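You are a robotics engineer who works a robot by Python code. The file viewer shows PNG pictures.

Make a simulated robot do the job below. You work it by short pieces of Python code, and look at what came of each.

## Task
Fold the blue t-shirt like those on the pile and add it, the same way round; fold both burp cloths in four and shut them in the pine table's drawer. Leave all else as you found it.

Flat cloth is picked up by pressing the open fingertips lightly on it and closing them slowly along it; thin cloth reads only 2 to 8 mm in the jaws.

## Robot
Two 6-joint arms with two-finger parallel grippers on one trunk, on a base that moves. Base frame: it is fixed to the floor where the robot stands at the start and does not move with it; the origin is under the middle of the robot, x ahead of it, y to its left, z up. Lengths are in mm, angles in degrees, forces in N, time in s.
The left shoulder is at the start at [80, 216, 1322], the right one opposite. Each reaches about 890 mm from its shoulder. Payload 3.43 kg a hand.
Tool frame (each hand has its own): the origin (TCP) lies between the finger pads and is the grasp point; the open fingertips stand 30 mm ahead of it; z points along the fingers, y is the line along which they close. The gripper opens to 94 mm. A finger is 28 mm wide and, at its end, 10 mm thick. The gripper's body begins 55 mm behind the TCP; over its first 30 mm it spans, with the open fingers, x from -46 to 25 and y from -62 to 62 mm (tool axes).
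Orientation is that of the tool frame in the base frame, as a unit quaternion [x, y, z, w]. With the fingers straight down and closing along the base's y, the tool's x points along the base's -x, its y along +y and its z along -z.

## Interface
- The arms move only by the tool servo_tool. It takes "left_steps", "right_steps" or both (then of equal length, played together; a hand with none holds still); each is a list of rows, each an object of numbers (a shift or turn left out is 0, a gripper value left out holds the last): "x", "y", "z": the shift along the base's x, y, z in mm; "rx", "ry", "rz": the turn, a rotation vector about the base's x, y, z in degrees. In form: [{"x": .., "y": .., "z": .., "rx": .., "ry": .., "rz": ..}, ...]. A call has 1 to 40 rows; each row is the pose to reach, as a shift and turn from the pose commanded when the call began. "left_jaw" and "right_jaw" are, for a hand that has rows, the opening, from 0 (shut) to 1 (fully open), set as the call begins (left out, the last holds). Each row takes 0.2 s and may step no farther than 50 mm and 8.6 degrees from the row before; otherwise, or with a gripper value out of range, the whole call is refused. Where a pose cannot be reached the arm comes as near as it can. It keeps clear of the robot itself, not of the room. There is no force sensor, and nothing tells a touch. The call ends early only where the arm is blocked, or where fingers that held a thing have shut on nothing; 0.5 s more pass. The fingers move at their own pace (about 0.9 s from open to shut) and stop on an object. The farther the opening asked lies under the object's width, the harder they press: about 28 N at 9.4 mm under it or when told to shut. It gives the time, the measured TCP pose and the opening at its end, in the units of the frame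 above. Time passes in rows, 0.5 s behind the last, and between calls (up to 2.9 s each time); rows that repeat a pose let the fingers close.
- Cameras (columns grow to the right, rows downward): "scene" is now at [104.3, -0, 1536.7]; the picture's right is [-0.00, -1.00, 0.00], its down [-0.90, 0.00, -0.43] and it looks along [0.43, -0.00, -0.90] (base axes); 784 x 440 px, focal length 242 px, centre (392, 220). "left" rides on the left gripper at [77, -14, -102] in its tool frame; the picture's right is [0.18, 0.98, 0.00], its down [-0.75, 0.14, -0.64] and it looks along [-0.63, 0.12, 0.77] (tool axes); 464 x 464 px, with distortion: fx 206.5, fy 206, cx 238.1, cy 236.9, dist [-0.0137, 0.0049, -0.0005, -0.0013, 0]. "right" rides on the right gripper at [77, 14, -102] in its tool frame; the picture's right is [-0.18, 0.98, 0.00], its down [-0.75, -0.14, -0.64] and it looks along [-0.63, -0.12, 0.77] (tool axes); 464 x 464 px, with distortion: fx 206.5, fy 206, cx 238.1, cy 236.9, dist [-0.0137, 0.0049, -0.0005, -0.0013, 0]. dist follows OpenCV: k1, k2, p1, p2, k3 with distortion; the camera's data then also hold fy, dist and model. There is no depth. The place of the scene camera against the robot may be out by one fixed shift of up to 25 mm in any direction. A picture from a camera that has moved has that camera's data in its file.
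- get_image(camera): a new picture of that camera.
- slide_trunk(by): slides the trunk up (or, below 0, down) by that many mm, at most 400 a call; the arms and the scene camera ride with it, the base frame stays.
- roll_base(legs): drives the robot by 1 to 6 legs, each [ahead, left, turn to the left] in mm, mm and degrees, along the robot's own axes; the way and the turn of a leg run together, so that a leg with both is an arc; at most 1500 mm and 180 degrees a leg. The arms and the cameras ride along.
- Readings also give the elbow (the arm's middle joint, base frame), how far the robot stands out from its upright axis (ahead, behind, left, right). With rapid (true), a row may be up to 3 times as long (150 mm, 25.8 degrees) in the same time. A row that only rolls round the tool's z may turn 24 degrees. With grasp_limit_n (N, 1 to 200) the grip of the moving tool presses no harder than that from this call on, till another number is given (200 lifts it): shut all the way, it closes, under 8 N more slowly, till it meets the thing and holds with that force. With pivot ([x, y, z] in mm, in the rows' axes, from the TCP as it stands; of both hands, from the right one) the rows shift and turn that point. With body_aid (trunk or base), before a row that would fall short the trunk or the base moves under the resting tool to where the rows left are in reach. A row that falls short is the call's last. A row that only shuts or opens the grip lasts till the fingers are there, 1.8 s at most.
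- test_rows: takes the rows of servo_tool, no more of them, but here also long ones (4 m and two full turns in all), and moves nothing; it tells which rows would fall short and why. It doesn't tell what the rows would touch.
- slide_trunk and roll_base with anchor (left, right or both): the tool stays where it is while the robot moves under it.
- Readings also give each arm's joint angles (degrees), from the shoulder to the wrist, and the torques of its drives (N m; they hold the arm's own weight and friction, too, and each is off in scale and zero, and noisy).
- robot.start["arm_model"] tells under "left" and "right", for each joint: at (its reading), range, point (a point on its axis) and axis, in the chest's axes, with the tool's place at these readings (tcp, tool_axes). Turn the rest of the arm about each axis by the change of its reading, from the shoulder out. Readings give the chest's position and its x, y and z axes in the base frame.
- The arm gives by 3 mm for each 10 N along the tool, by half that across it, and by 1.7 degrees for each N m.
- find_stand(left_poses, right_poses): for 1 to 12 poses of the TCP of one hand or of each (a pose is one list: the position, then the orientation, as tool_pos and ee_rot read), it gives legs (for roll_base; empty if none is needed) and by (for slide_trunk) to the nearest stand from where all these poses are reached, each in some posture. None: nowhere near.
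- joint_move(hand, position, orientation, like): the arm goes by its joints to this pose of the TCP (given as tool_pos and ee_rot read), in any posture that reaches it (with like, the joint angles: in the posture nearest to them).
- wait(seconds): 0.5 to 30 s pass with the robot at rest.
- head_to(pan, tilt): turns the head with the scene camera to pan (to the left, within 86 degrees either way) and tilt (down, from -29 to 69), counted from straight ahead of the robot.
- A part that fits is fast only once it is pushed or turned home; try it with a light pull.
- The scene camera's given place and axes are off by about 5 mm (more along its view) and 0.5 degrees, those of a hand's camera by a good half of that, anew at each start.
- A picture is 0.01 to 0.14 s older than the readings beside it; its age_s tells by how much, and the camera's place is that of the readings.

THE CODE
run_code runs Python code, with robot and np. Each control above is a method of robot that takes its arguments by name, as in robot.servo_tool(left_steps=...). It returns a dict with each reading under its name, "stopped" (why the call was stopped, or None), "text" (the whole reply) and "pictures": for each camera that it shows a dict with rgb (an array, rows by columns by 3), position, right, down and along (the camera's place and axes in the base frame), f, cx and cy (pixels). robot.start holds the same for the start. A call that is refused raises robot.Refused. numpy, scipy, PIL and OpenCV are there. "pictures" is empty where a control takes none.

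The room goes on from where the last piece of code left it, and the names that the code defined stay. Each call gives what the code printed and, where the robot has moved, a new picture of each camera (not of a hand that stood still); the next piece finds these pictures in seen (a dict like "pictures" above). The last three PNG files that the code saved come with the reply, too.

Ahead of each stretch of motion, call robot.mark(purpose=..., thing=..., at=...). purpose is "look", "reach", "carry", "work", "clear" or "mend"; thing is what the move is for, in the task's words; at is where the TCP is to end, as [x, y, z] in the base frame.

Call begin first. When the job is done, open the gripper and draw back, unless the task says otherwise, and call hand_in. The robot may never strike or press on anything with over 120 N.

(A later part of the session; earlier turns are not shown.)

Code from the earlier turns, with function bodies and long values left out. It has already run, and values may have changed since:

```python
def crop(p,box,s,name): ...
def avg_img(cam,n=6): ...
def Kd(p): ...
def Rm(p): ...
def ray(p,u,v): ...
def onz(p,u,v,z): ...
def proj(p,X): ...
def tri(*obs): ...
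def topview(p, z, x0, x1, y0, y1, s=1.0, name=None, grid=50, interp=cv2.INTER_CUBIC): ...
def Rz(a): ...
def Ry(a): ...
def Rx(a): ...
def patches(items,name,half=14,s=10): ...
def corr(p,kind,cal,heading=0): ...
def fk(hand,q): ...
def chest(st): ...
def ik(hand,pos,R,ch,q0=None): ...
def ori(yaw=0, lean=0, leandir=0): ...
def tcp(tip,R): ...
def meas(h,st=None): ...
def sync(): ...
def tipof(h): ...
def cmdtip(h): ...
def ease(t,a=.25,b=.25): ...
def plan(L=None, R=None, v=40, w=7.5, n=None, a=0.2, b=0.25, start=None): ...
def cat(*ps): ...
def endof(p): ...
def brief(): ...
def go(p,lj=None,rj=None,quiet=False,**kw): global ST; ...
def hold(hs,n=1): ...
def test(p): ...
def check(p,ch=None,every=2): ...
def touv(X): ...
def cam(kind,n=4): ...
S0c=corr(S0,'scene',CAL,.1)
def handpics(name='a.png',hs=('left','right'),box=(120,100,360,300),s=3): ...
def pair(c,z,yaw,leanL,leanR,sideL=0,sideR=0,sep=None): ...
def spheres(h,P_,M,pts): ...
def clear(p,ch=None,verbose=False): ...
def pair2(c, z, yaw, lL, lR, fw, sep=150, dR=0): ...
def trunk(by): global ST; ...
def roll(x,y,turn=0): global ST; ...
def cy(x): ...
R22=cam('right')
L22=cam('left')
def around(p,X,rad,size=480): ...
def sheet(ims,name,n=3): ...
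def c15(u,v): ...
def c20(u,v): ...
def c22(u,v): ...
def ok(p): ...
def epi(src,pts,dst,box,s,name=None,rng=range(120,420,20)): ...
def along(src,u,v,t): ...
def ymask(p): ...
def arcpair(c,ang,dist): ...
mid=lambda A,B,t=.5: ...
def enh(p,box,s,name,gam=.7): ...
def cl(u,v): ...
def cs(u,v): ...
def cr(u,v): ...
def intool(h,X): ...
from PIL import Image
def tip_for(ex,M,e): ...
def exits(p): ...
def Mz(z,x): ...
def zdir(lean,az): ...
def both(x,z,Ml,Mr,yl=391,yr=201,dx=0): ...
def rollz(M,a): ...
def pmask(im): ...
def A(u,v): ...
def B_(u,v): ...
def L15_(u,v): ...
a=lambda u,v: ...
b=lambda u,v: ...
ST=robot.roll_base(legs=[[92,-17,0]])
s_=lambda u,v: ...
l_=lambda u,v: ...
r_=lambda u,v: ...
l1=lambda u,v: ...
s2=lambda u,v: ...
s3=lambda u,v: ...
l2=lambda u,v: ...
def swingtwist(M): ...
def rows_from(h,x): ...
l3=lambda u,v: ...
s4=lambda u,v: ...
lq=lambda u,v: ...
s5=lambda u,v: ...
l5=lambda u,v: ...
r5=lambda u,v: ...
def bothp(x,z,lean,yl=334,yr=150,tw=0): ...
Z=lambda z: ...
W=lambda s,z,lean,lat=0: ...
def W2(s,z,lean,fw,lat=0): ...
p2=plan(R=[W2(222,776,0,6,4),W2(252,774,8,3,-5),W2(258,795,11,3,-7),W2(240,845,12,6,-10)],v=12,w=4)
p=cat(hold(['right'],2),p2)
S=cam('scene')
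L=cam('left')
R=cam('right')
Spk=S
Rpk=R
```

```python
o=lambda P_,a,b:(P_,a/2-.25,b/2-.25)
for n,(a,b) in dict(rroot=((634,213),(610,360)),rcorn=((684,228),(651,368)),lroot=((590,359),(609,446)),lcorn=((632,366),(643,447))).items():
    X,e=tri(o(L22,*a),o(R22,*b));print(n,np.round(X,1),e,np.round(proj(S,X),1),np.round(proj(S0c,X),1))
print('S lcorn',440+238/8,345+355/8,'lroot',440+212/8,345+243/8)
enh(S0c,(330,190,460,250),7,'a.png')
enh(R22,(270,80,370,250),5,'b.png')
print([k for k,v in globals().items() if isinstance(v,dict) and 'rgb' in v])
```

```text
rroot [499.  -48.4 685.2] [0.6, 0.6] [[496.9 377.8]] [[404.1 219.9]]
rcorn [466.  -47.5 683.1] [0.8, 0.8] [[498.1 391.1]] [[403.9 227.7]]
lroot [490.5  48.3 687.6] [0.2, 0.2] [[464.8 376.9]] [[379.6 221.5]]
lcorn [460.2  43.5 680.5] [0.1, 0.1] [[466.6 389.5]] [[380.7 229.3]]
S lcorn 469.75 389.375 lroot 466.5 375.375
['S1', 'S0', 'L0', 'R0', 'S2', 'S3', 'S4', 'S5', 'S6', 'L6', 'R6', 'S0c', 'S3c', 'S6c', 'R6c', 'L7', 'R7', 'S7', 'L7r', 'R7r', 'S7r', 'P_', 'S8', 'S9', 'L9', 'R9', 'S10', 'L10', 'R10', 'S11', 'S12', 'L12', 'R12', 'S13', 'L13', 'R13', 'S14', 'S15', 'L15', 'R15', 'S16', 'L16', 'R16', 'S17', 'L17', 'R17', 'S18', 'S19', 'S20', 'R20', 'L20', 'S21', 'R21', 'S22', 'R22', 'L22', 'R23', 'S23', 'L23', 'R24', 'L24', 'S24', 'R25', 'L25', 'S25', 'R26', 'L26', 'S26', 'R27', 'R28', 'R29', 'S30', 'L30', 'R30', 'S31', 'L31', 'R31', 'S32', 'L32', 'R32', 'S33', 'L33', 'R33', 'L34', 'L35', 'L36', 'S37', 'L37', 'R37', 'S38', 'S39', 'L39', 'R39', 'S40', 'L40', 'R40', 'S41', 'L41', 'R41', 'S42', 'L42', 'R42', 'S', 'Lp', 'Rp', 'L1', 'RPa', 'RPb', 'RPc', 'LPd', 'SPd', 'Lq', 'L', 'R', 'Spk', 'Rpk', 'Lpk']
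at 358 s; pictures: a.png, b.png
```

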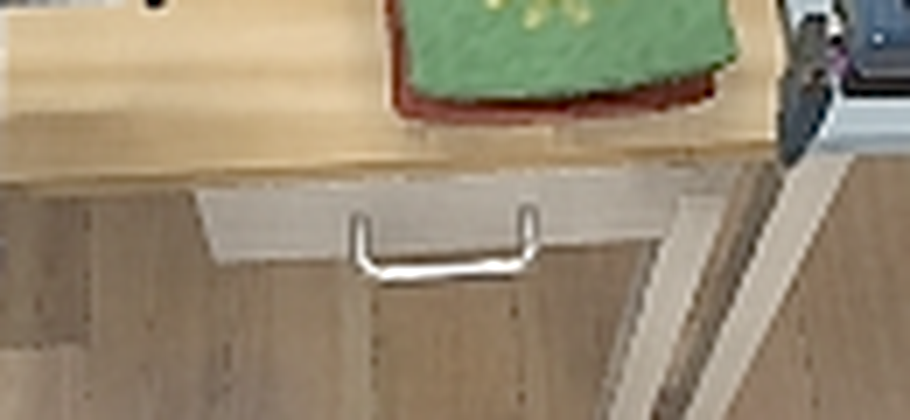

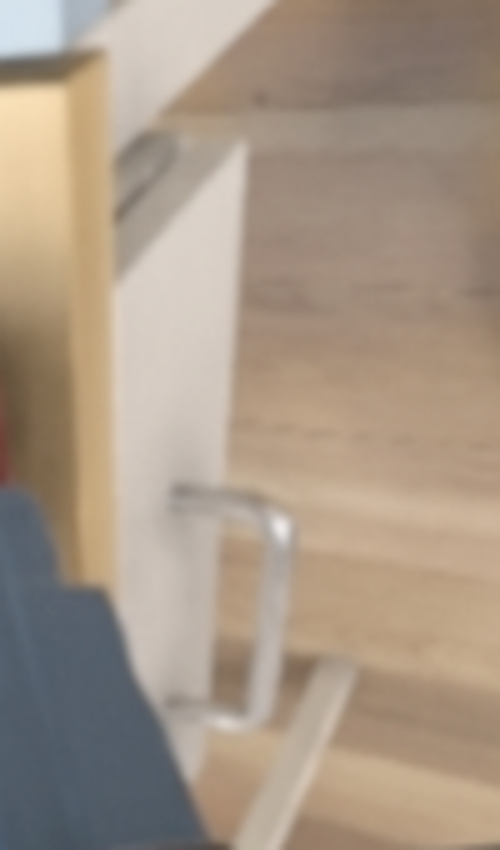

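```python
def onplane(p,u_,v__,P0,n):
    o_,r=ray(p,u_,v__);return o_+r*((P0-o_)@n)/(r@n)
th=np.radians(3.6);nD=np.array([np.cos(th),np.sin(th),0]);tD=np.array([-np.sin(th),np.cos(th),0]);F0=np.array([494.7,0,686])
for n,(P_,a,b) in dict(bl=(S0c,330+215/7,190+263/7),tl=(S0c,330+193/7,190+190/7),br=(S0c,330+660/7,190+240/7),brR=(R22,270+247/5-.5,80+140/5-.5),trR=(R22,270+118/5-.5,80+280/5-.5)).items():
    print(n,np.round(onplane(P_,a,b,F0,nD)))
print('anchor',tri(o(L22,748,385),o(R22,803,318)))
print('estop',tri(o(L22,836,443),o(R22,910,350)))
# wires: plane through each camera and the wire's image line
def pl(P_,a,b):
    o_,r1=ray(*o(P_,*a));_,r2=ray(*o(P_,*b));n=np.cross(r1,r2);return n/np.linalg.norm(n),o_
for la,ra in(((925,680),(880,680)),((925,512),(925,630)),((925,680),(925,630)),((925,512),(880,680))):
    n1,o1=pl(L22,(748,385),la);n2,o2=pl(R22,(803,318),ra);d=np.cross(n1,n2);d/=d[2];print(la,ra,np.round(d,2).tolist())
print({k:v for k,v in ST.items() if k not in('pictures','text')})
```

```text
bl [487. 129. 637.]
tl [487. 129. 734.]
br [ 503. -135.  634.]
brR [ 504. -142.  643.]
trR [ 504. -143.  735.]
anchor (array([352.4, 109.5, 279.4]), [0.2, 0.2])
estop (array([211.7, 145.7, 258.8]), [3.5, 3.5])
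(925, 680) (880, 680) [-0.22, 0.01, 1.0]
(925, 512) (925, 630) [-0.21, -0.13, 1.0]
(925, 680) (925, 630) [-0.41, 0.14, 1.0]
(925, 512) (880, 680) [-0.14, -0.15, 1.0]
{'stopped': None, 'time_s': 357.7, 'left_tool_pos': [667.1, 586.5, 898.0], 'left_ee_rot': [0.17, 0.963, 0.036, 0.205], 'left_gripper_width': 46.0, 'left_joint angles': [27.4, -12.2, 0.0, 135.0, 11.3, -101.2, -44.0], 'left_joint torques': [0.33, 4.08, 0.34, 6.18, 0.17, 0.44, 0.03], 'left_elbow': [331.0, 450.0, 944.0], 'right_tool_pos': [872.0, 403.4, 874.3], 'right_ee_rot': [0.133, 0.984, 0.097, 0.065], 'right_gripper_width': 28.1, 'right_joint angles': [-34.3, 38.1, 0.0, 63.9, 3.0, -88.9, 50.9], 'right_joint torques': [-0.42, 21.1, 0.08, 6.88, 0.0, 0.29, 0.03], 'right_elbow': [580.0, 184.0, 1044.0], "right joints allow a turn about the tool's z of": [120.0, -220.0], 'trunk travel left (down, up)': [-638.0, 202.0], 'robot x, y, heading': [288.3, 250.1, 1.0], 'stands out': [620.0, 380.0, 380.0, 360.0], 'chest position': [290.2, 252.3, 1306.2], 'chest axes': [[0.9999, 0.0171, -0.0002], [-0.0171, 0.9999, 0.0], [0.0002, 0.0001, 1.0]], 'head pan, tilt': [5.0, 52.0]}
at 358 s; pictures: none, as the robot has not moved
```

```python
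Image.fromarray(S0c['rgb']).resize((1568,880),Image.BICUBIC).save('a.png')
topview(S0c,0,-400,900,-400,1200,s=.6,name='b.png',grid=100)
Image.fromarray(Spk['rgb']).resize((1568,880),Image.BICUBIC).save('c.png')
```

```text
at 358 s; pictures: a.png, b.png, c.png
```

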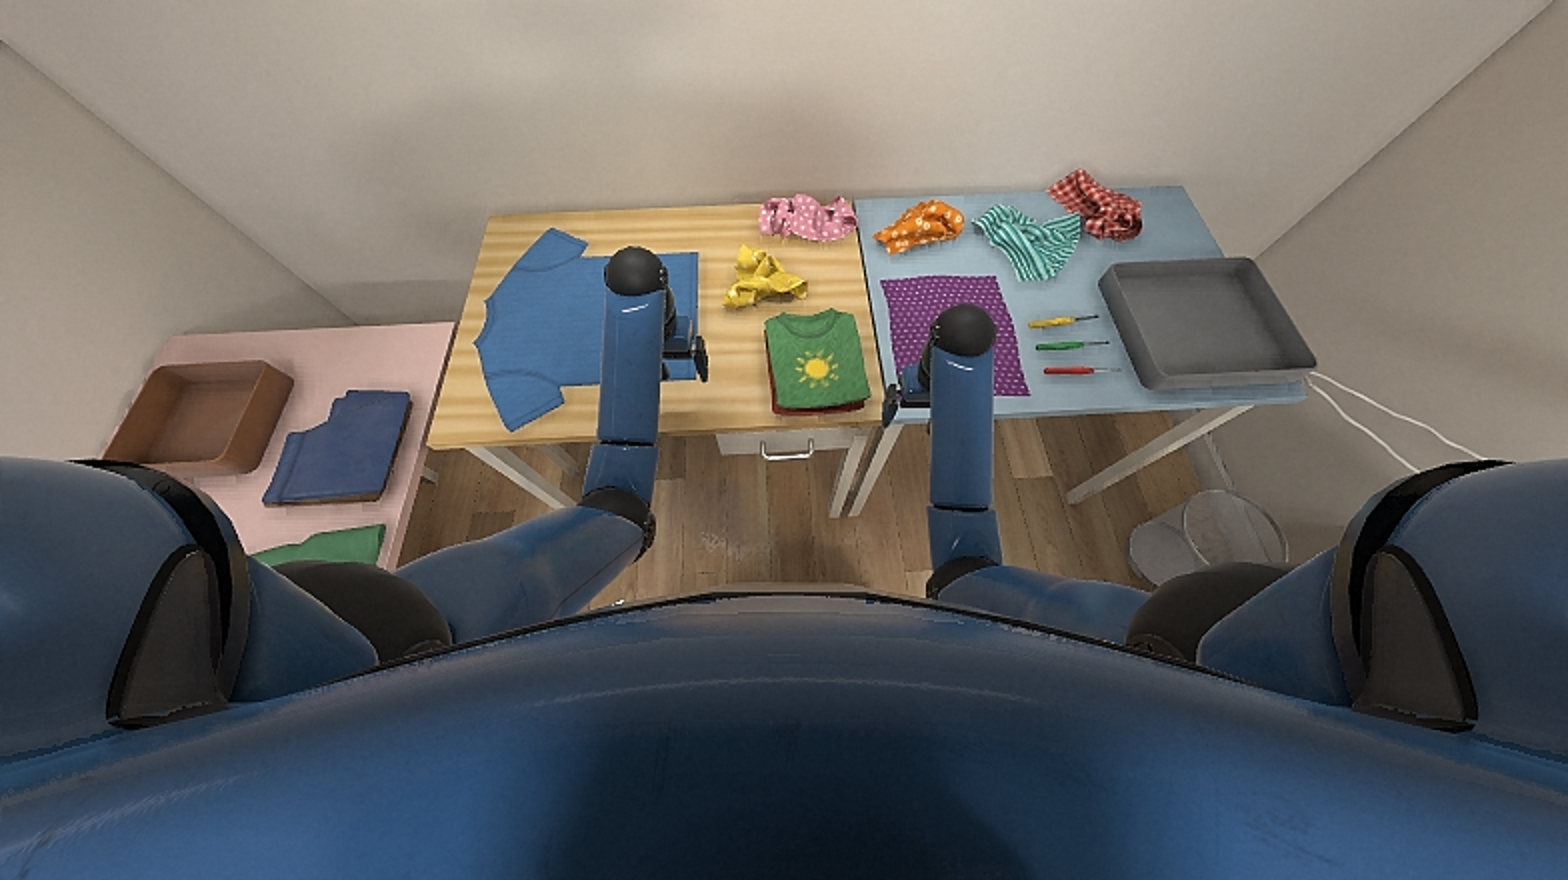

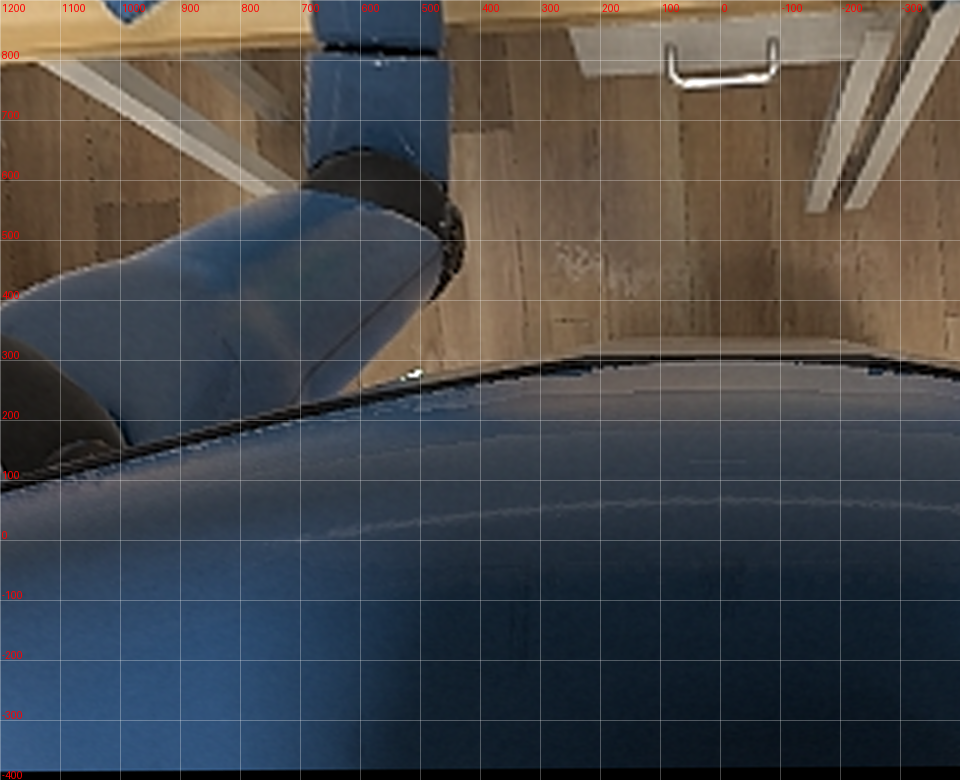

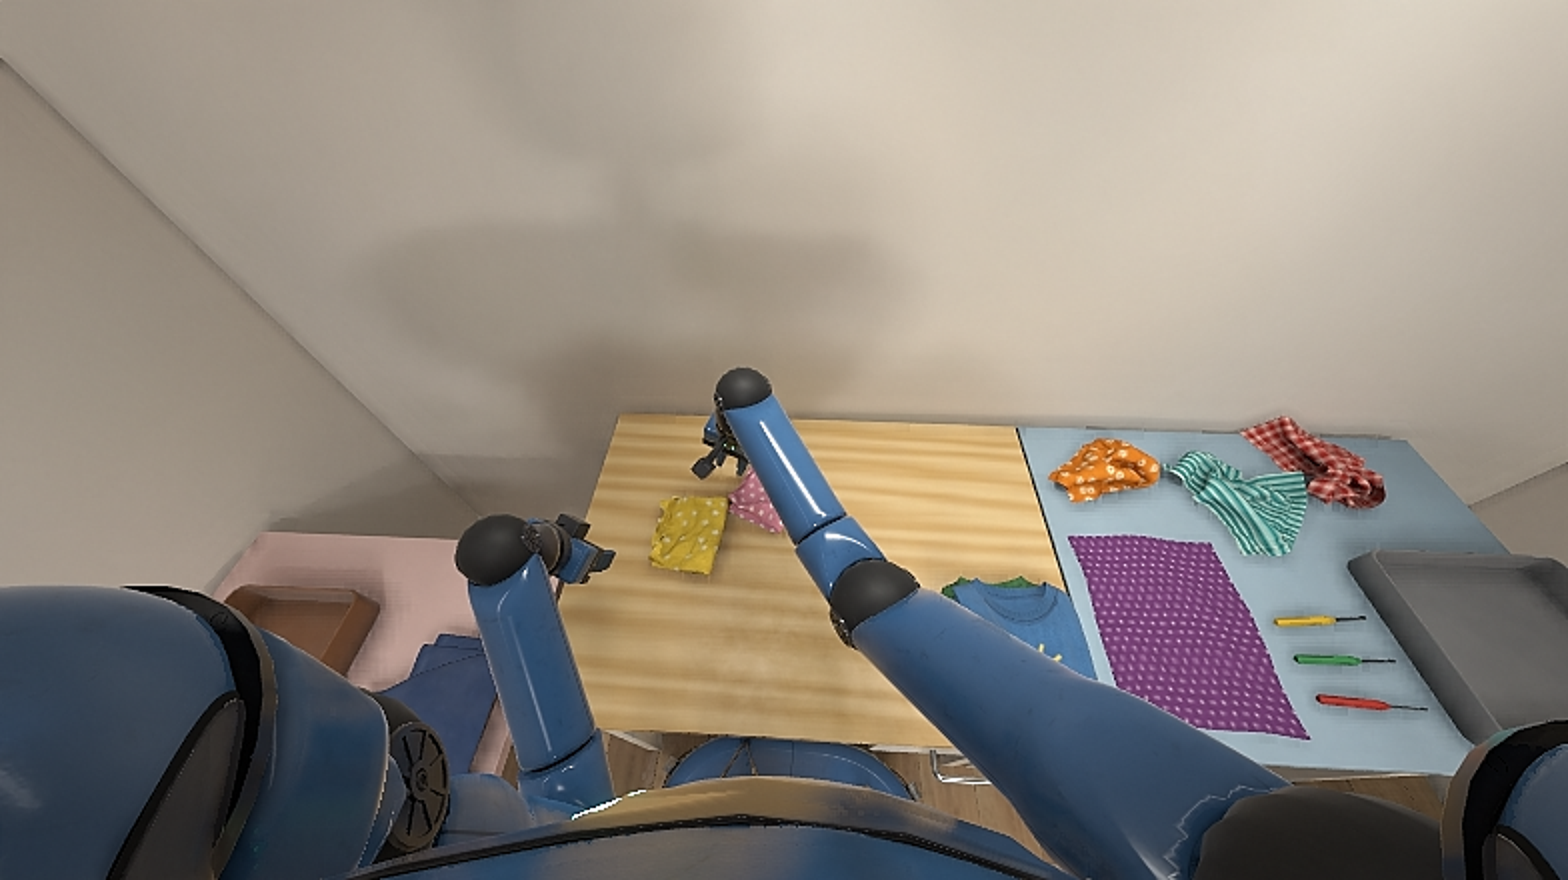

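```python
print('far-left corner',tri(o(S0c,168,335),o(Spk,260,533)))
X,_=tri(o(S0c,168,335),o(Spk,260,533));zt=X[2]
print([np.round(onz(*o(S0c,a,b),zt)).tolist() for a,b in((455,322),(425,440),(390,565))])
print('far leg foot',np.round(onz(*o(S0c,435,480),0)))
print('L22 leg foot',np.round(onz(*o(L22,828,657),0)),np.round(onz(*o(L22,860,672),0)),np.round(onz(*o(R22,860,615),0)),np.round(onz(*o(R22,895,618),0)))
am=robot.start['arm_model']['right']
print(am)
sheet([Image.fromarray(globals()[n]['rgb']) for n in ('L0','R0','L15','R15','L21' if 'L21' in globals() else 'L20','R21')],'a.png',3)
```

```text
far-left corner (array([ 689.5, 1239.9,  770.8]), [0.2, 0.2])
[[723.0, 671.0, 771.0], [457.0, 645.0, 771.0], [235.0, 628.0, 771.0]]
far leg foot [ 674. 1204.    0.]
L22 leg foot [-138.  672.    0.] [-201.  665.    0.] [-180. 1194.    0.] [-242. 1141.    0.]
{'at': [0.69, 7.55, 0.0, 107.15, -0.11, -114.88, -0.69], 'range': [[-107.0, 107.0], [-66.0, 124.0], [0.0, 0.0], [2.0, 147.0], [-164.0, 164.0], [-115.0, 115.0], [-172.0, 172.0]], 'point': [[79.7, -215.6, 102.1], [79.7, -215.6, 0.2], [94.0, -215.8, -107.6], [164.1, -216.6, -354.2], [271.9, -217.9, -345.3], [468.0, -220.3, -255.0], [467.8, -220.4, -325.0]], 'axis': [[0.0002, 0.0, -1.0], [-0.0121, -0.9999, 0.0], [0.0, 0.0, 0.0], [-0.0121, -0.9999, 0.0], [0.9083, -0.011, 0.4181], [-0.0129, -0.9999, 0.0017], [-0.0028, -0.0017, -1.0]], 'slides': [False, False, False, False, False, False, False], 'tcp': [467.4, -220.7, -460.0], 'tool_axes': [[-1.0, 0.0009, 0.0028], [0.0009, 1.0, -0.0017], [-0.0028, -0.0017, -1.0]]}
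at 358 s; pictures: a.png
```

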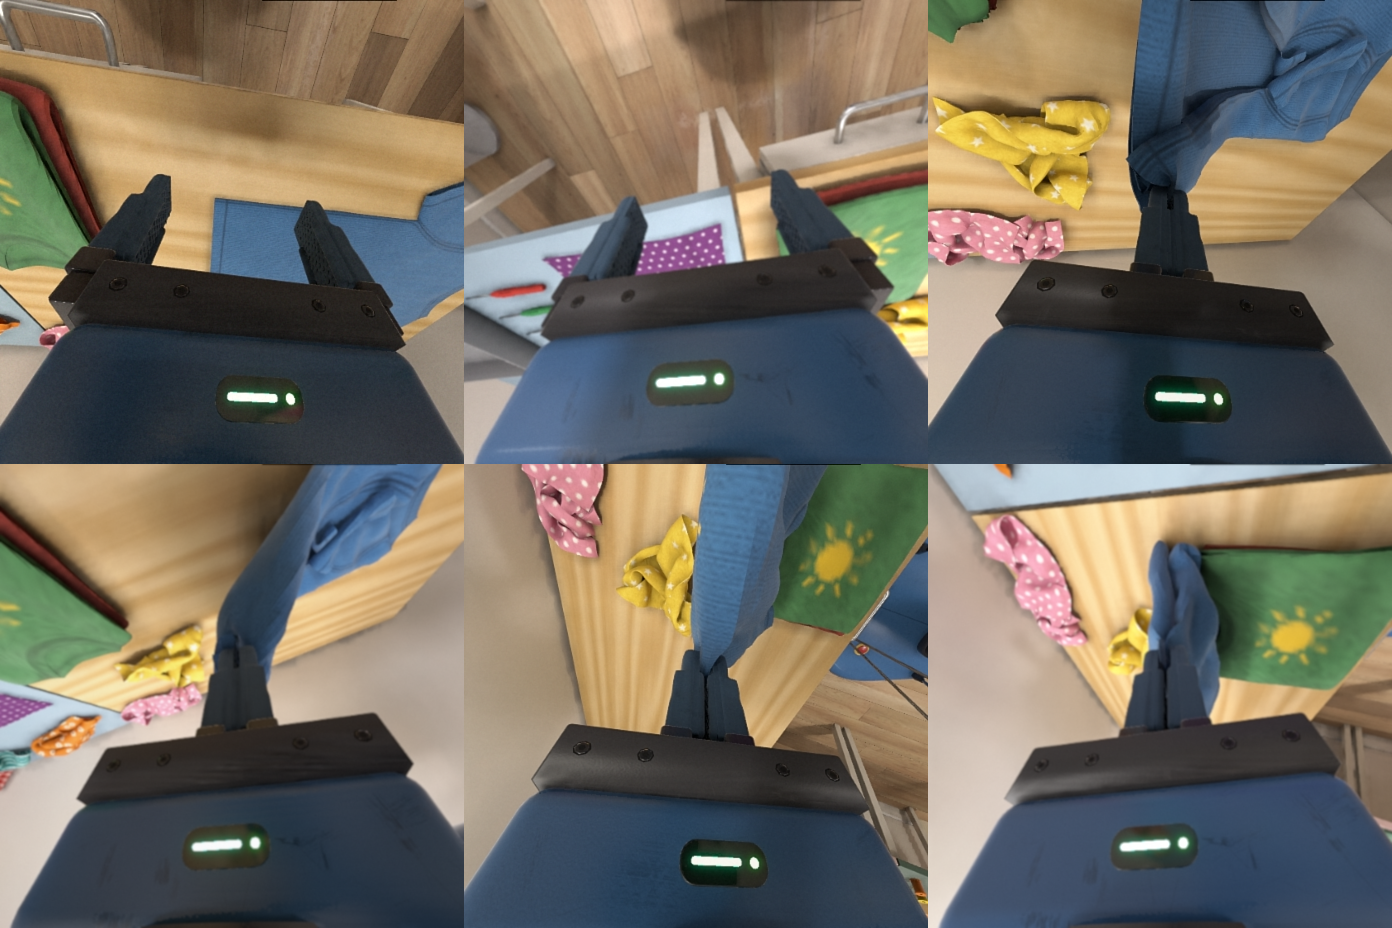

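```python
print(chest(ST))
def chest_at(x,y,h,z=1306.2):
    return (np.array([x+2*np.cos(np.radians(h)),y+2*np.sin(np.radians(h)),z]),Rz(h))
CH=chest_at(15,245,-22)
BAR=np.array([459.5,-2.5,684.5])
def HB(pull,lean,depth=16,back=0):
    M=ori(-86.4,lean,3.6);return (BAR-pull*nD+(depth-back)*M[:,2],M)
q=[0,0,0,110,0,-80,80]
for pull,lean in((0,45),(50,42),(100,35),(200,20),(300,8)):
    t,M=HB(pull,lean);q,e,pts=ik('right',tcp(t,M),M,CH,q);print('R',pull,lean,np.round(q),round(e,1),np.round(pts[3]))
q=[0,20,0,80,0,-90,0]
for t,M in (((780,428,763),ori(0,7,90)),((780,428,763),Ry(-8)@ori(0,7,90)),((700,400,900),ori(0,15,0)),((500,200,880),ori(0,15,-30)),((380,90,780),ori(3.6,0,0)),((380,0,655),ori(3.6,0,0)),((380,-110,760),ori(3.6,0,0)),((380,-110,760),ori(3.6,15,-90)),((250,-10,760),ori(-86,0,0)),((460,0,760),ori(-86,0,0))):
    q,e,pts=ik('left',tcp(np.array(t,float),M),M,CH,q);print('L',t,np.round(q),round(e,1),np.round(pts[3]))
topview(L22,0,-450,500,-100,800,s=.7,name='a.png',grid=100)
topview(R22,0,-450,500,-100,800,s=.7,name='b.png',grid=100)
```

```text
(array([ 290.2,  252.3, 1306.2]), array([[ 1., -0.,  0.],
       [ 0.,  1.,  0.],
       [-0.,  0.,  1.]]))
R 0 45 [-17.  -7.   0.  85.  11. -34.  74.] 0.0 [  3.  15. 942.]
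R 50 42 [-15. -14.   0.  92.  11. -38.  74.] 0.0 [-39.  20. 945.]
R 100 35 [-14. -19.   0.  99.   9. -47.  74.] 0.0 [-70.  26. 951.]
R 200 20 [-11. -27.   0. 110.   6. -64.  74.] 0.0 [-119.   40.  967.]
R 300 8 [ -4. -36.   0. 116.   3. -73.  68.] 0.0 [-163.   69.  990.]
L (780, 428, 763) [ 21.  55.   0.  18.  -7. -73.   4.] 0.0 [ 488.  407. 1126.]
L (780, 428, 763) [ 21.  40.   0.  46.  -7. -78.   3.] 0.0 [ 434.  408. 1053.]
L (700, 400, 900) [  20.   24.    0.   98.   -0. -107.    2.] 0.0 [351. 409. 989.]
L (500, 200, 880) [ -12.    3.    0.  124.   -1. -112.   33.] 0.0 [217. 384. 946.]
L (380, 90, 780) [ -35.    6.    0.  103.    0. -108.   61.] 0.0 [211. 353. 949.]
L (380, 0, 655) [-41.  20.   0.  61.   0. -81.  67.] 0.0 [242. 275. 977.]
L (380, -110, 760) [-46.  37.   0.  52.   0. -89.  72.] 0.0 [ 263.  184. 1039.]
L (380, -110, 760) [-44.  25.   0.  70.   6. -82.  69.] 0.0 [249. 242. 995.]
L (250, -10, 760) [ -58.   12.    0.   91.    0. -103.   -6.] 0.0 [192. 302. 960.]
L (460, 0, 760) [-33.  25.   0.  72.   0. -97. -31.] 0.0 [277. 262. 993.]
at 358 s; pictures: a.png, b.png
```

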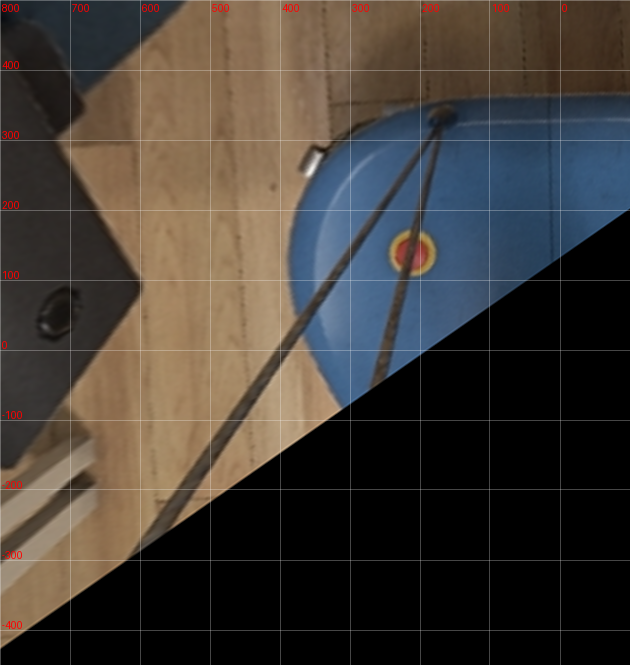

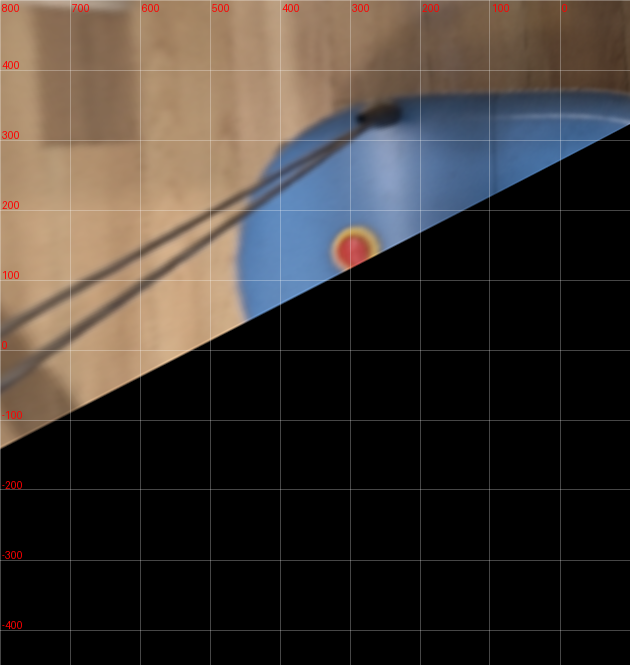

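```python
topview(Rpk,771,760,1020,220,480,s=3.2,name='c.png',grid=20)
azp=71.;up=np.array([np.cos(np.radians(azp)),np.sin(np.radians(azp)),0])
sp=np.array([864,290.,0]);MPK=ori(azp-90,7,azp);pc=sp+16*up
p1=plan(L=[((715,545,868),ori(-20,21,0)),((810,400,845),ori(-19,10,25)),(pc+Z(800),MPK)],R=[((835,290,862),ori(-25,14,40)),((760,130,875),ori(-40,22,20)),((700,20,880),ori(-52,30,18))],v=42,w=7.5)
print(len(p1['left']),ok(p1));clear(p1);check(p1,every=5)
```

```text
14 True
arm gap [129, 131, 134, 137, 141, 140, 142, 150, 159, 173, 190, 205, 212, 215]
over table [151, 154, 158, 157, 157, 145, 128, 130, 144, 145, 133, 121, 114, 111]
left 0 [669. 585. 898.] q [  27.  -12.    0.  135.   11. -101.  -44.] err 0.0 elbow [332. 451. 944.]
left 5 [732. 507. 893.] q [   5.   -2.    0.  126.    0. -106.  -26.] err 0.0 elbow [389. 472. 943.]
left 10 [844. 340. 852.] q [ -19.   22.    0.   87.   -7. -106.   -3.] err 0.0 elbow [529. 416. 985.]
left 13 [868. 302. 830.] q [ -22.   30.    0.   71.   -7. -101.    1.] err 0.0 elbow [ 563.  393. 1009.]
right 0 [871. 397. 875.] q [-34.  37.   0.  66.   3. -90.  51.] err 0.0 elbow [ 578.  180. 1040.]
right 5 [806. 234. 896.] q [ -22.   14.    0.  106.    3. -104.   54.] err 0.0 elbow [488.  87. 964.]
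right 10 [712.  59. 905.] q [  3. -11.   0. 135.   9. -98.  49.] err 0.0 elbow [340.  39. 944.]
right 13 [686.  15. 906.] q [ 15. -17.   0. 138.  16. -95.  43.] err 0.0 elbow [307.  55. 949.]
at 358 s; pictures: scene, c.png
```

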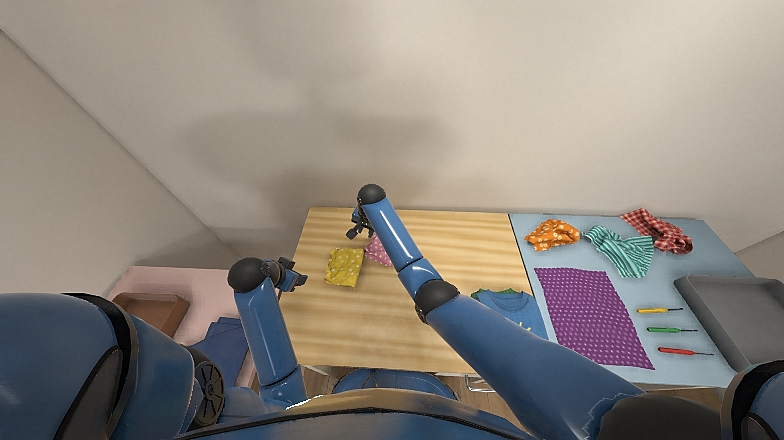

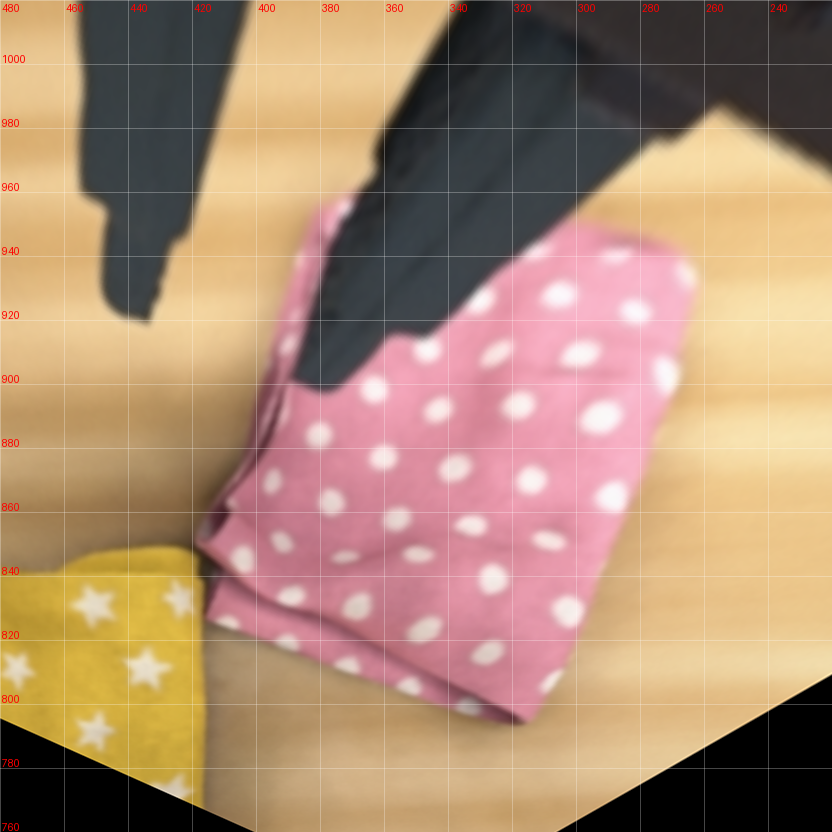

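```python
robot.mark(purpose='reach',thing='pink burp cloth',at=[float(x) for x in tcp(pc+Z(762.5),MPK)])
go(p1,lj=52,rj=34)
S=cam('scene'); L=cam('left'); R=cam('right')
topview(L,770,760,1020,220,480,s=3.2,name='c.png',grid=20)
topview(S,768,650,1000,200,600,s=2,name='a.png')
```

```text
t 360.9 stopped None chest [290.3, 252.1, 1306.2]
  left tip [869.  305.2 800.1] cmd [869.2 305.1 800. ] w 51.9 q [-22.2, 29.3, 0.0, 71.9, -7.2, -101.2, 0.9] tq [0.5, 17.74, 0.4, 5.7, -0.05, 0.01, 0.12] elbow [562.0, 393.0, 1008.0]
  right tip [699.   19.9 880.5] cmd [700.  20. 880.] w 34.3 q [15.3, -16.6, 0.0, 138.5, 15.6, -95.8, 42.8] tq [-0.62, 4.06, 0.06, 6.91, 0.19, 0.48, 0.05] elbow [308.0, 55.0, 949.0]
at 361 s; pictures: scene, right, left, c.png, a.png
```

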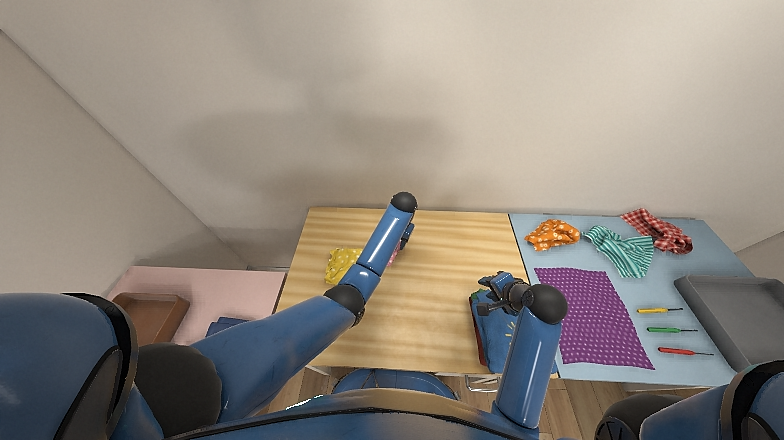

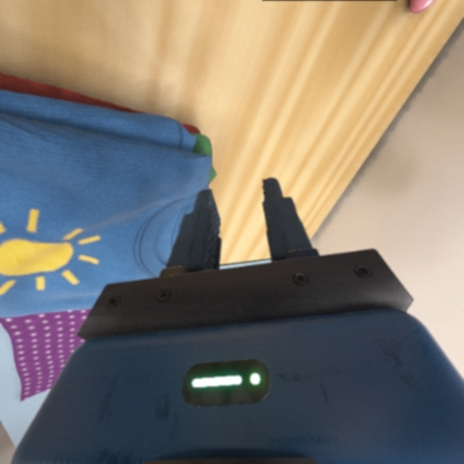

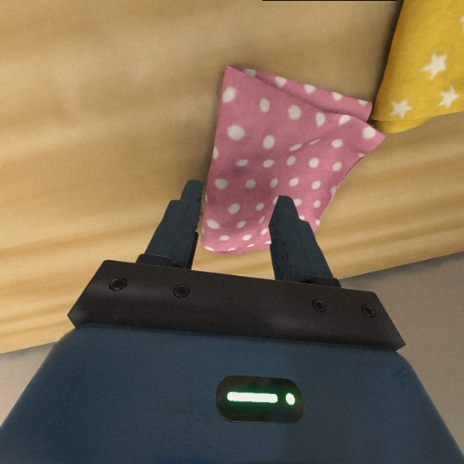

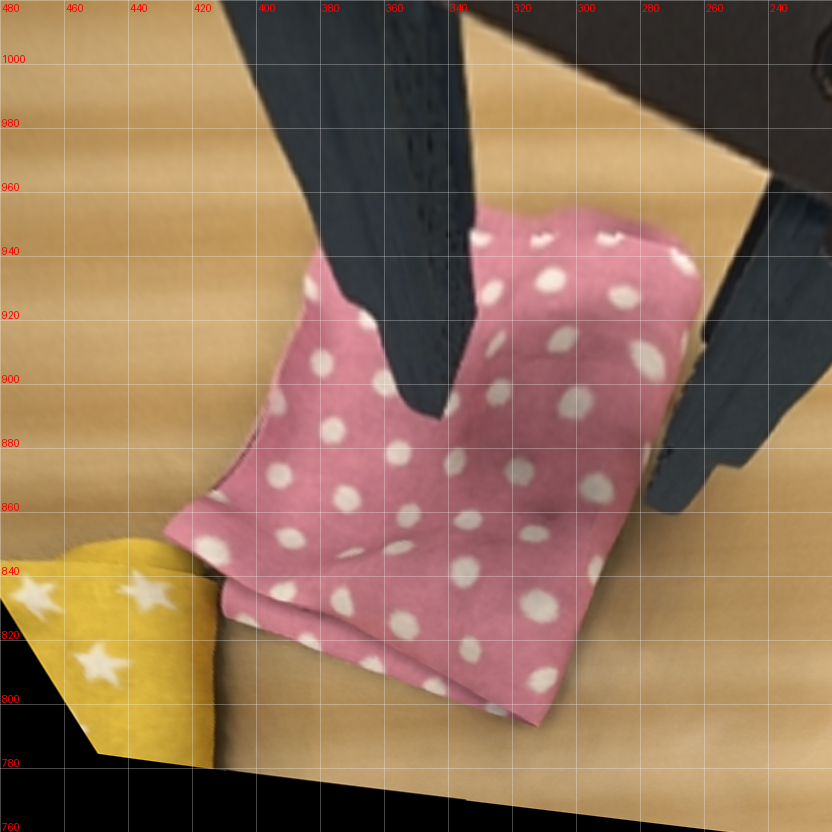

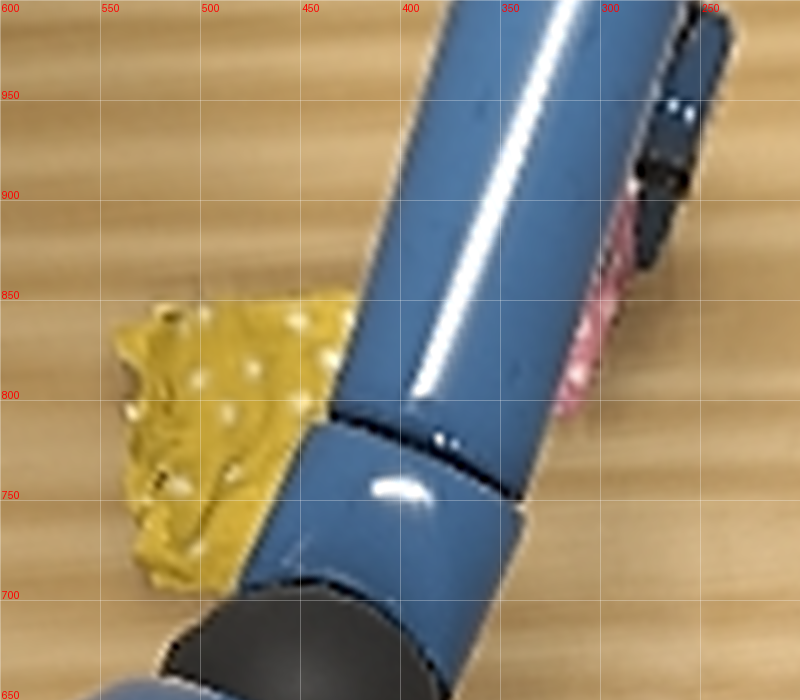

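```python
azp=70.;up=np.array([np.cos(np.radians(azp)),np.sin(np.radians(azp)),0]);MPK=ori(azp-90,7,azp)
pc=np.array([864,283.5,0])+16*up
p=plan(L=[(pc+Z(782),MPK),(pc+Z(762.5),MPK)],v=10,a=.15,b=.4)
go(p)
L=cam('left');enh(L,(100,40,420,290),3,'b.png')
```

```text
t 362.3 stopped None chest [289.7, 252.1, 1306.3]
  left tip [869.7 298.3 764.3] cmd [869.5 298.5 762.5] w 51.9 q [-22.8, 29.7, 0.0, 64.7, -7.1, -94.5, 1.5] tq [0.67, 15.83, 0.6, 4.79, 0.07, 0.14, 0.07] elbow [563.0, 390.0, 1010.0]
  right tip [698.9  20.1 880.8] cmd [700.  20. 880.] w 34.3 q [15.2, -16.6, 0.0, 138.4, 15.5, -95.9, 42.9] tq [-0.12, 3.47, 0.24, 6.74, 0.28, 0.58, 0.03] elbow [308.0, 55.0, 949.0]
at 362 s; pictures: scene, left, b.png
```

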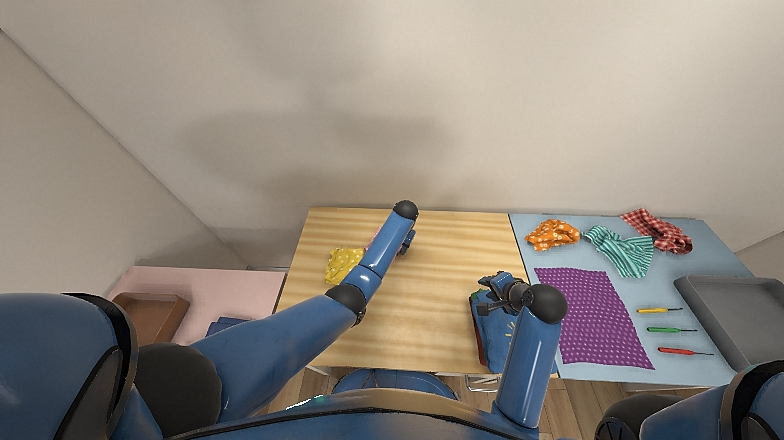

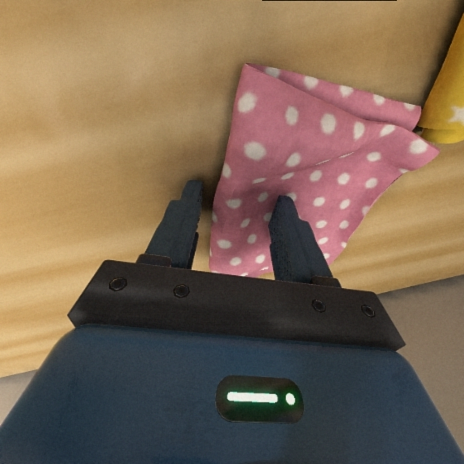

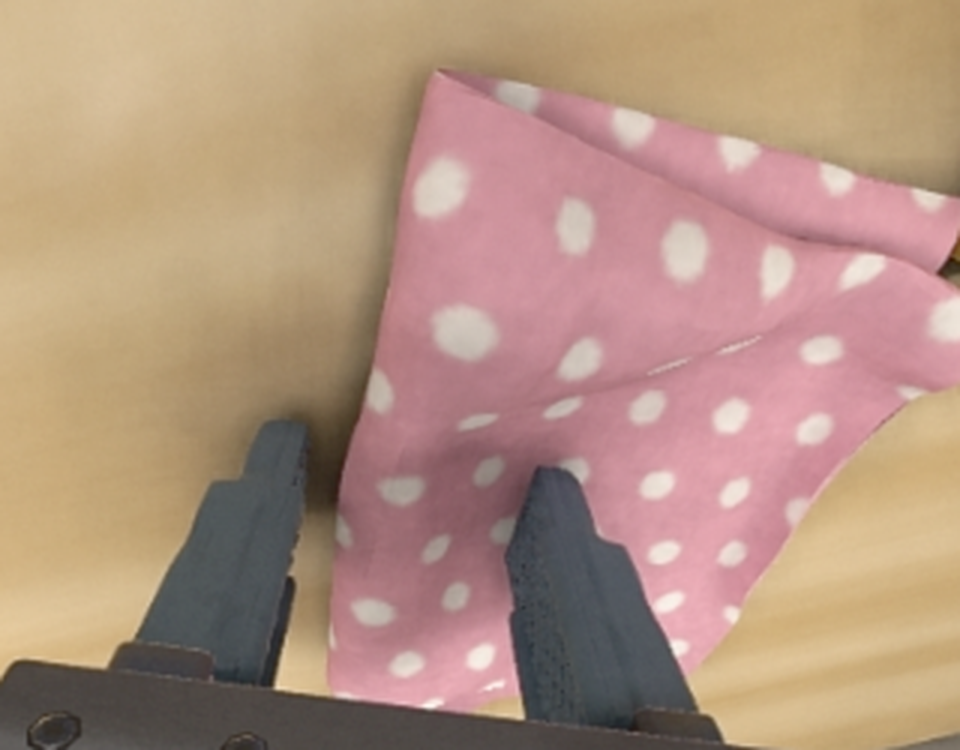

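```python
go(hold(['left'],4),lj=0,grasp_limit_n=25)
L=cam('left');R=cam('right');S=cam('scene');enh(L,(100,40,420,290),3,'b.png')
```

```text
t 364.5 stopped None chest [289.8, 252.0, 1306.2]
  left tip [869.8 298.4 763.7] cmd [869.5 298.5 762.5] w 9.8 q [-22.7, 29.7, 0.0, 64.6, -6.9, -94.4, 1.3] tq [0.98, 15.48, 0.21, 5.39, -0.18, -0.01, 0.0] elbow [563.0, 391.0, 1010.0]
  right tip [698.9  20.  880.6] cmd [700.  20. 880.] w 34.3 q [15.2, -16.6, 0.0, 138.4, 15.5, -95.9, 42.9] tq [-0.12, 3.5, -0.04, 7.02, 0.25, 0.47, 0.0] elbow [308.0, 55.0, 949.0]
at 365 s; pictures: scene, left, b.png
```

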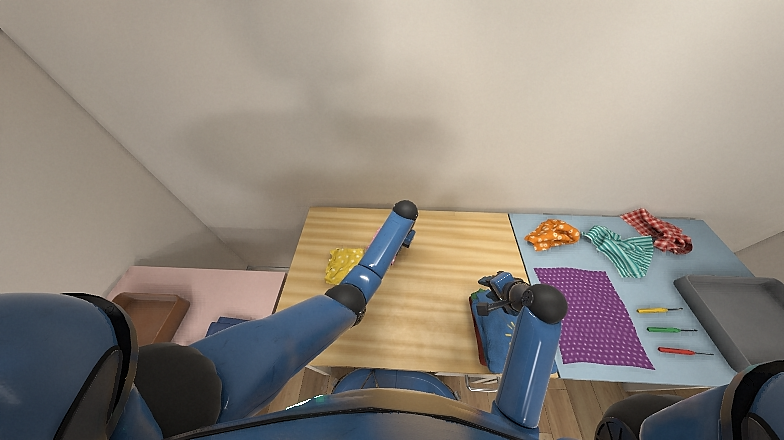

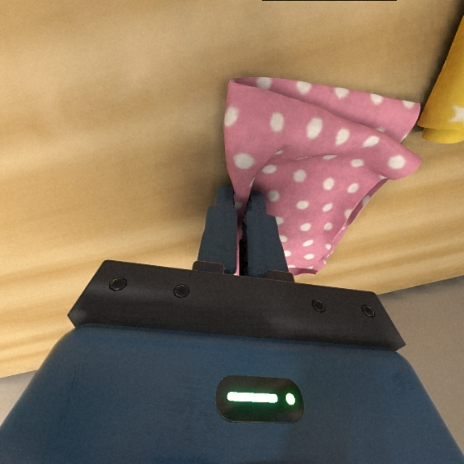

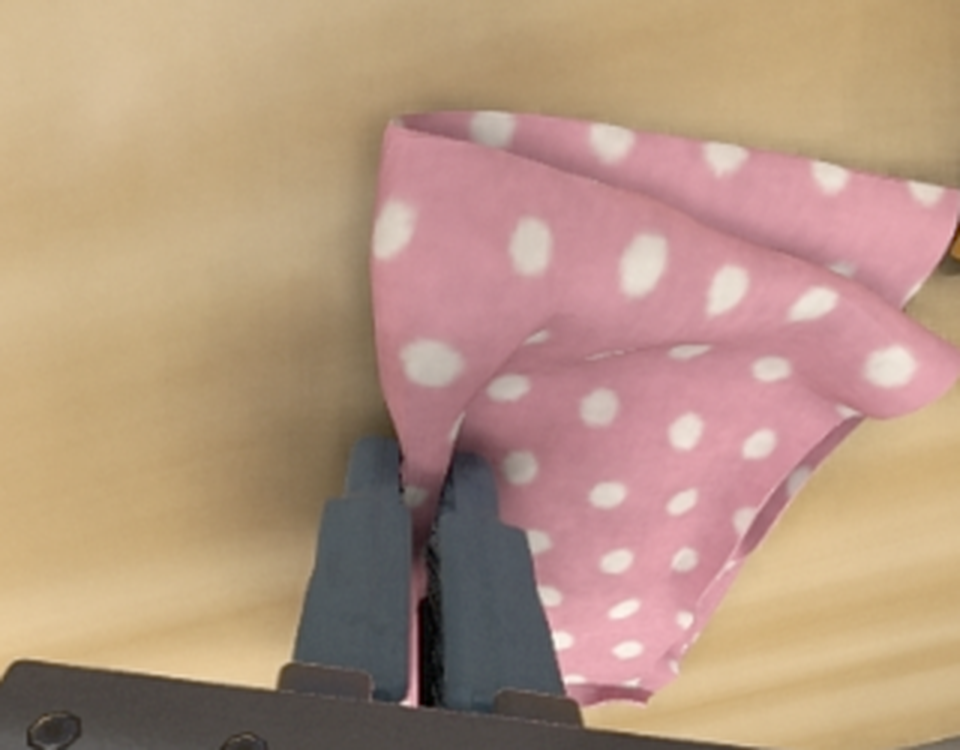

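```python
Mc=Ry(-12)@ori(-15,0,0)
p=plan(L=[(pc+8*up+Z(800),ori(-20,7,azp)),(pc+24*up+Z(862),Ry(-4)@ori(-20,3,azp)),(np.array([855,362,908]),Ry(-9)@ori(-18,0,0)),(np.array([815,430,918]),Mc)],v=22,w=5)
print(len(p['left']));assert ok(p);check(p,every=4)
robot.mark(purpose='carry',thing='pink burp cloth',at=[380,0,690])
go(p)
L=cam('left');R=cam('right');S=cam('scene');enh(L,(100,40,420,290),3,'b.png');enh(S,(320,190,440,300),7,'a.png')
```

```text
15
left hand would fall short: row 10, 11, 12, 13, 14, 15 (row 10: joint 5 at its end (1 is at the shoulder); short by 11.0 mm and 0.0 degrees; the last pose is in reach with the trunk moved by 50.0 mm; with body_aid the robot looks for a place from which the rows are in reach)
Traceback (most recent call last):
  File "code196", line 3, in <module>
    print(len(p['left']));assert ok(p);check(p,every=4)
                                 ~~^^^
AssertionError
at 365 s; pictures: scene
```

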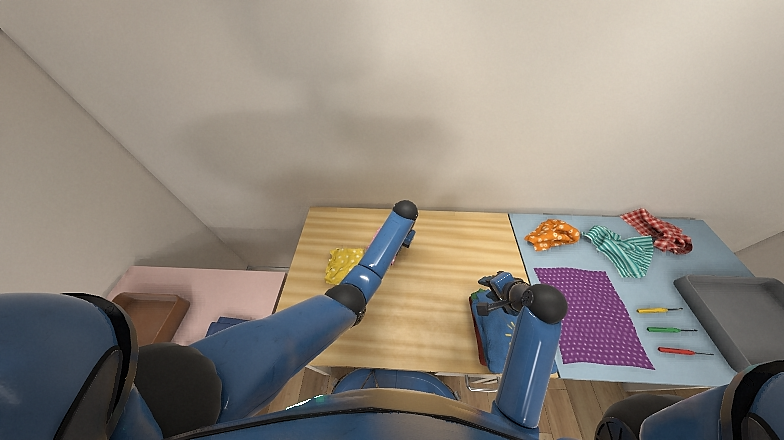

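```python
Mc=Ry(-18)@ori(-15,0,0)
p=plan(L=[(pc+8*up+Z(800),ori(-20,7,azp)),(pc+24*up+Z(860),Ry(-7)@ori(-20,3,azp)),(np.array([858,362,900]),Ry(-14)@ori(-18,0,0)),(np.array([825,425,908]),Mc)],v=22,w=5)
print(len(p['left']));check(p,every=4);assert ok(p)
robot.mark(purpose='carry',thing='pink burp cloth',at=[380,0,690])
go(p)
L=cam('left');R=cam('right');S=cam('scene');enh(L,(100,40,420,290),3,'b.png');enh(S,(320,190,440,300),7,'a.png')
```

```text
14
left 0 [868. 296. 796.] q [-23.  30.   0.  65.  -7. -95.   1.] err 0.0 elbow [ 563.  390. 1010.]
left 4 [873. 312. 870.] q [ -20.   28.    0.   81.   -6. -105.   -2.] err 0.0 elbow [ 558.  401. 1004.]
left 8 [850. 363. 929.] q [ -15.   21.    0.  103.   -4. -110.   -6.] err 0.0 elbow [524. 430. 981.]
left 12 [817. 422. 937.] q [  -8.   13.    0.  115.   -2. -111.   -9.] err 0.0 elbow [485. 455. 963.]
left 13 [816. 425. 937.] q [  -7.   13.    0.  116.   -2. -111.  -10.] err 0.0 elbow [483. 456. 962.]
t 367.6 stopped None chest [290.2, 252.1, 1306.2]
  left tip [825.3 425.1 908.1] cmd [825. 425. 908.] w 9.8 q [-7.5, 13.0, 0.0, 115.8, -2.1, -110.7, -9.7] tq [0.1, 12.22, 0.3, 5.07, -0.02, 0.19, 0.03] elbow [483.0, 456.0, 962.0]
  right tip [699.3  20.1 880.3] cmd [700.  20. 880.] w 34.3 q [15.2, -16.6, 0.0, 138.4, 15.5, -95.8, 42.9] tq [-0.2, 3.5, 0.07, 6.87, 0.25, 0.47, 0.01] elbow [308.0, 55.0, 949.0]
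at 368 s; pictures: scene, left, b.png, a.png
```

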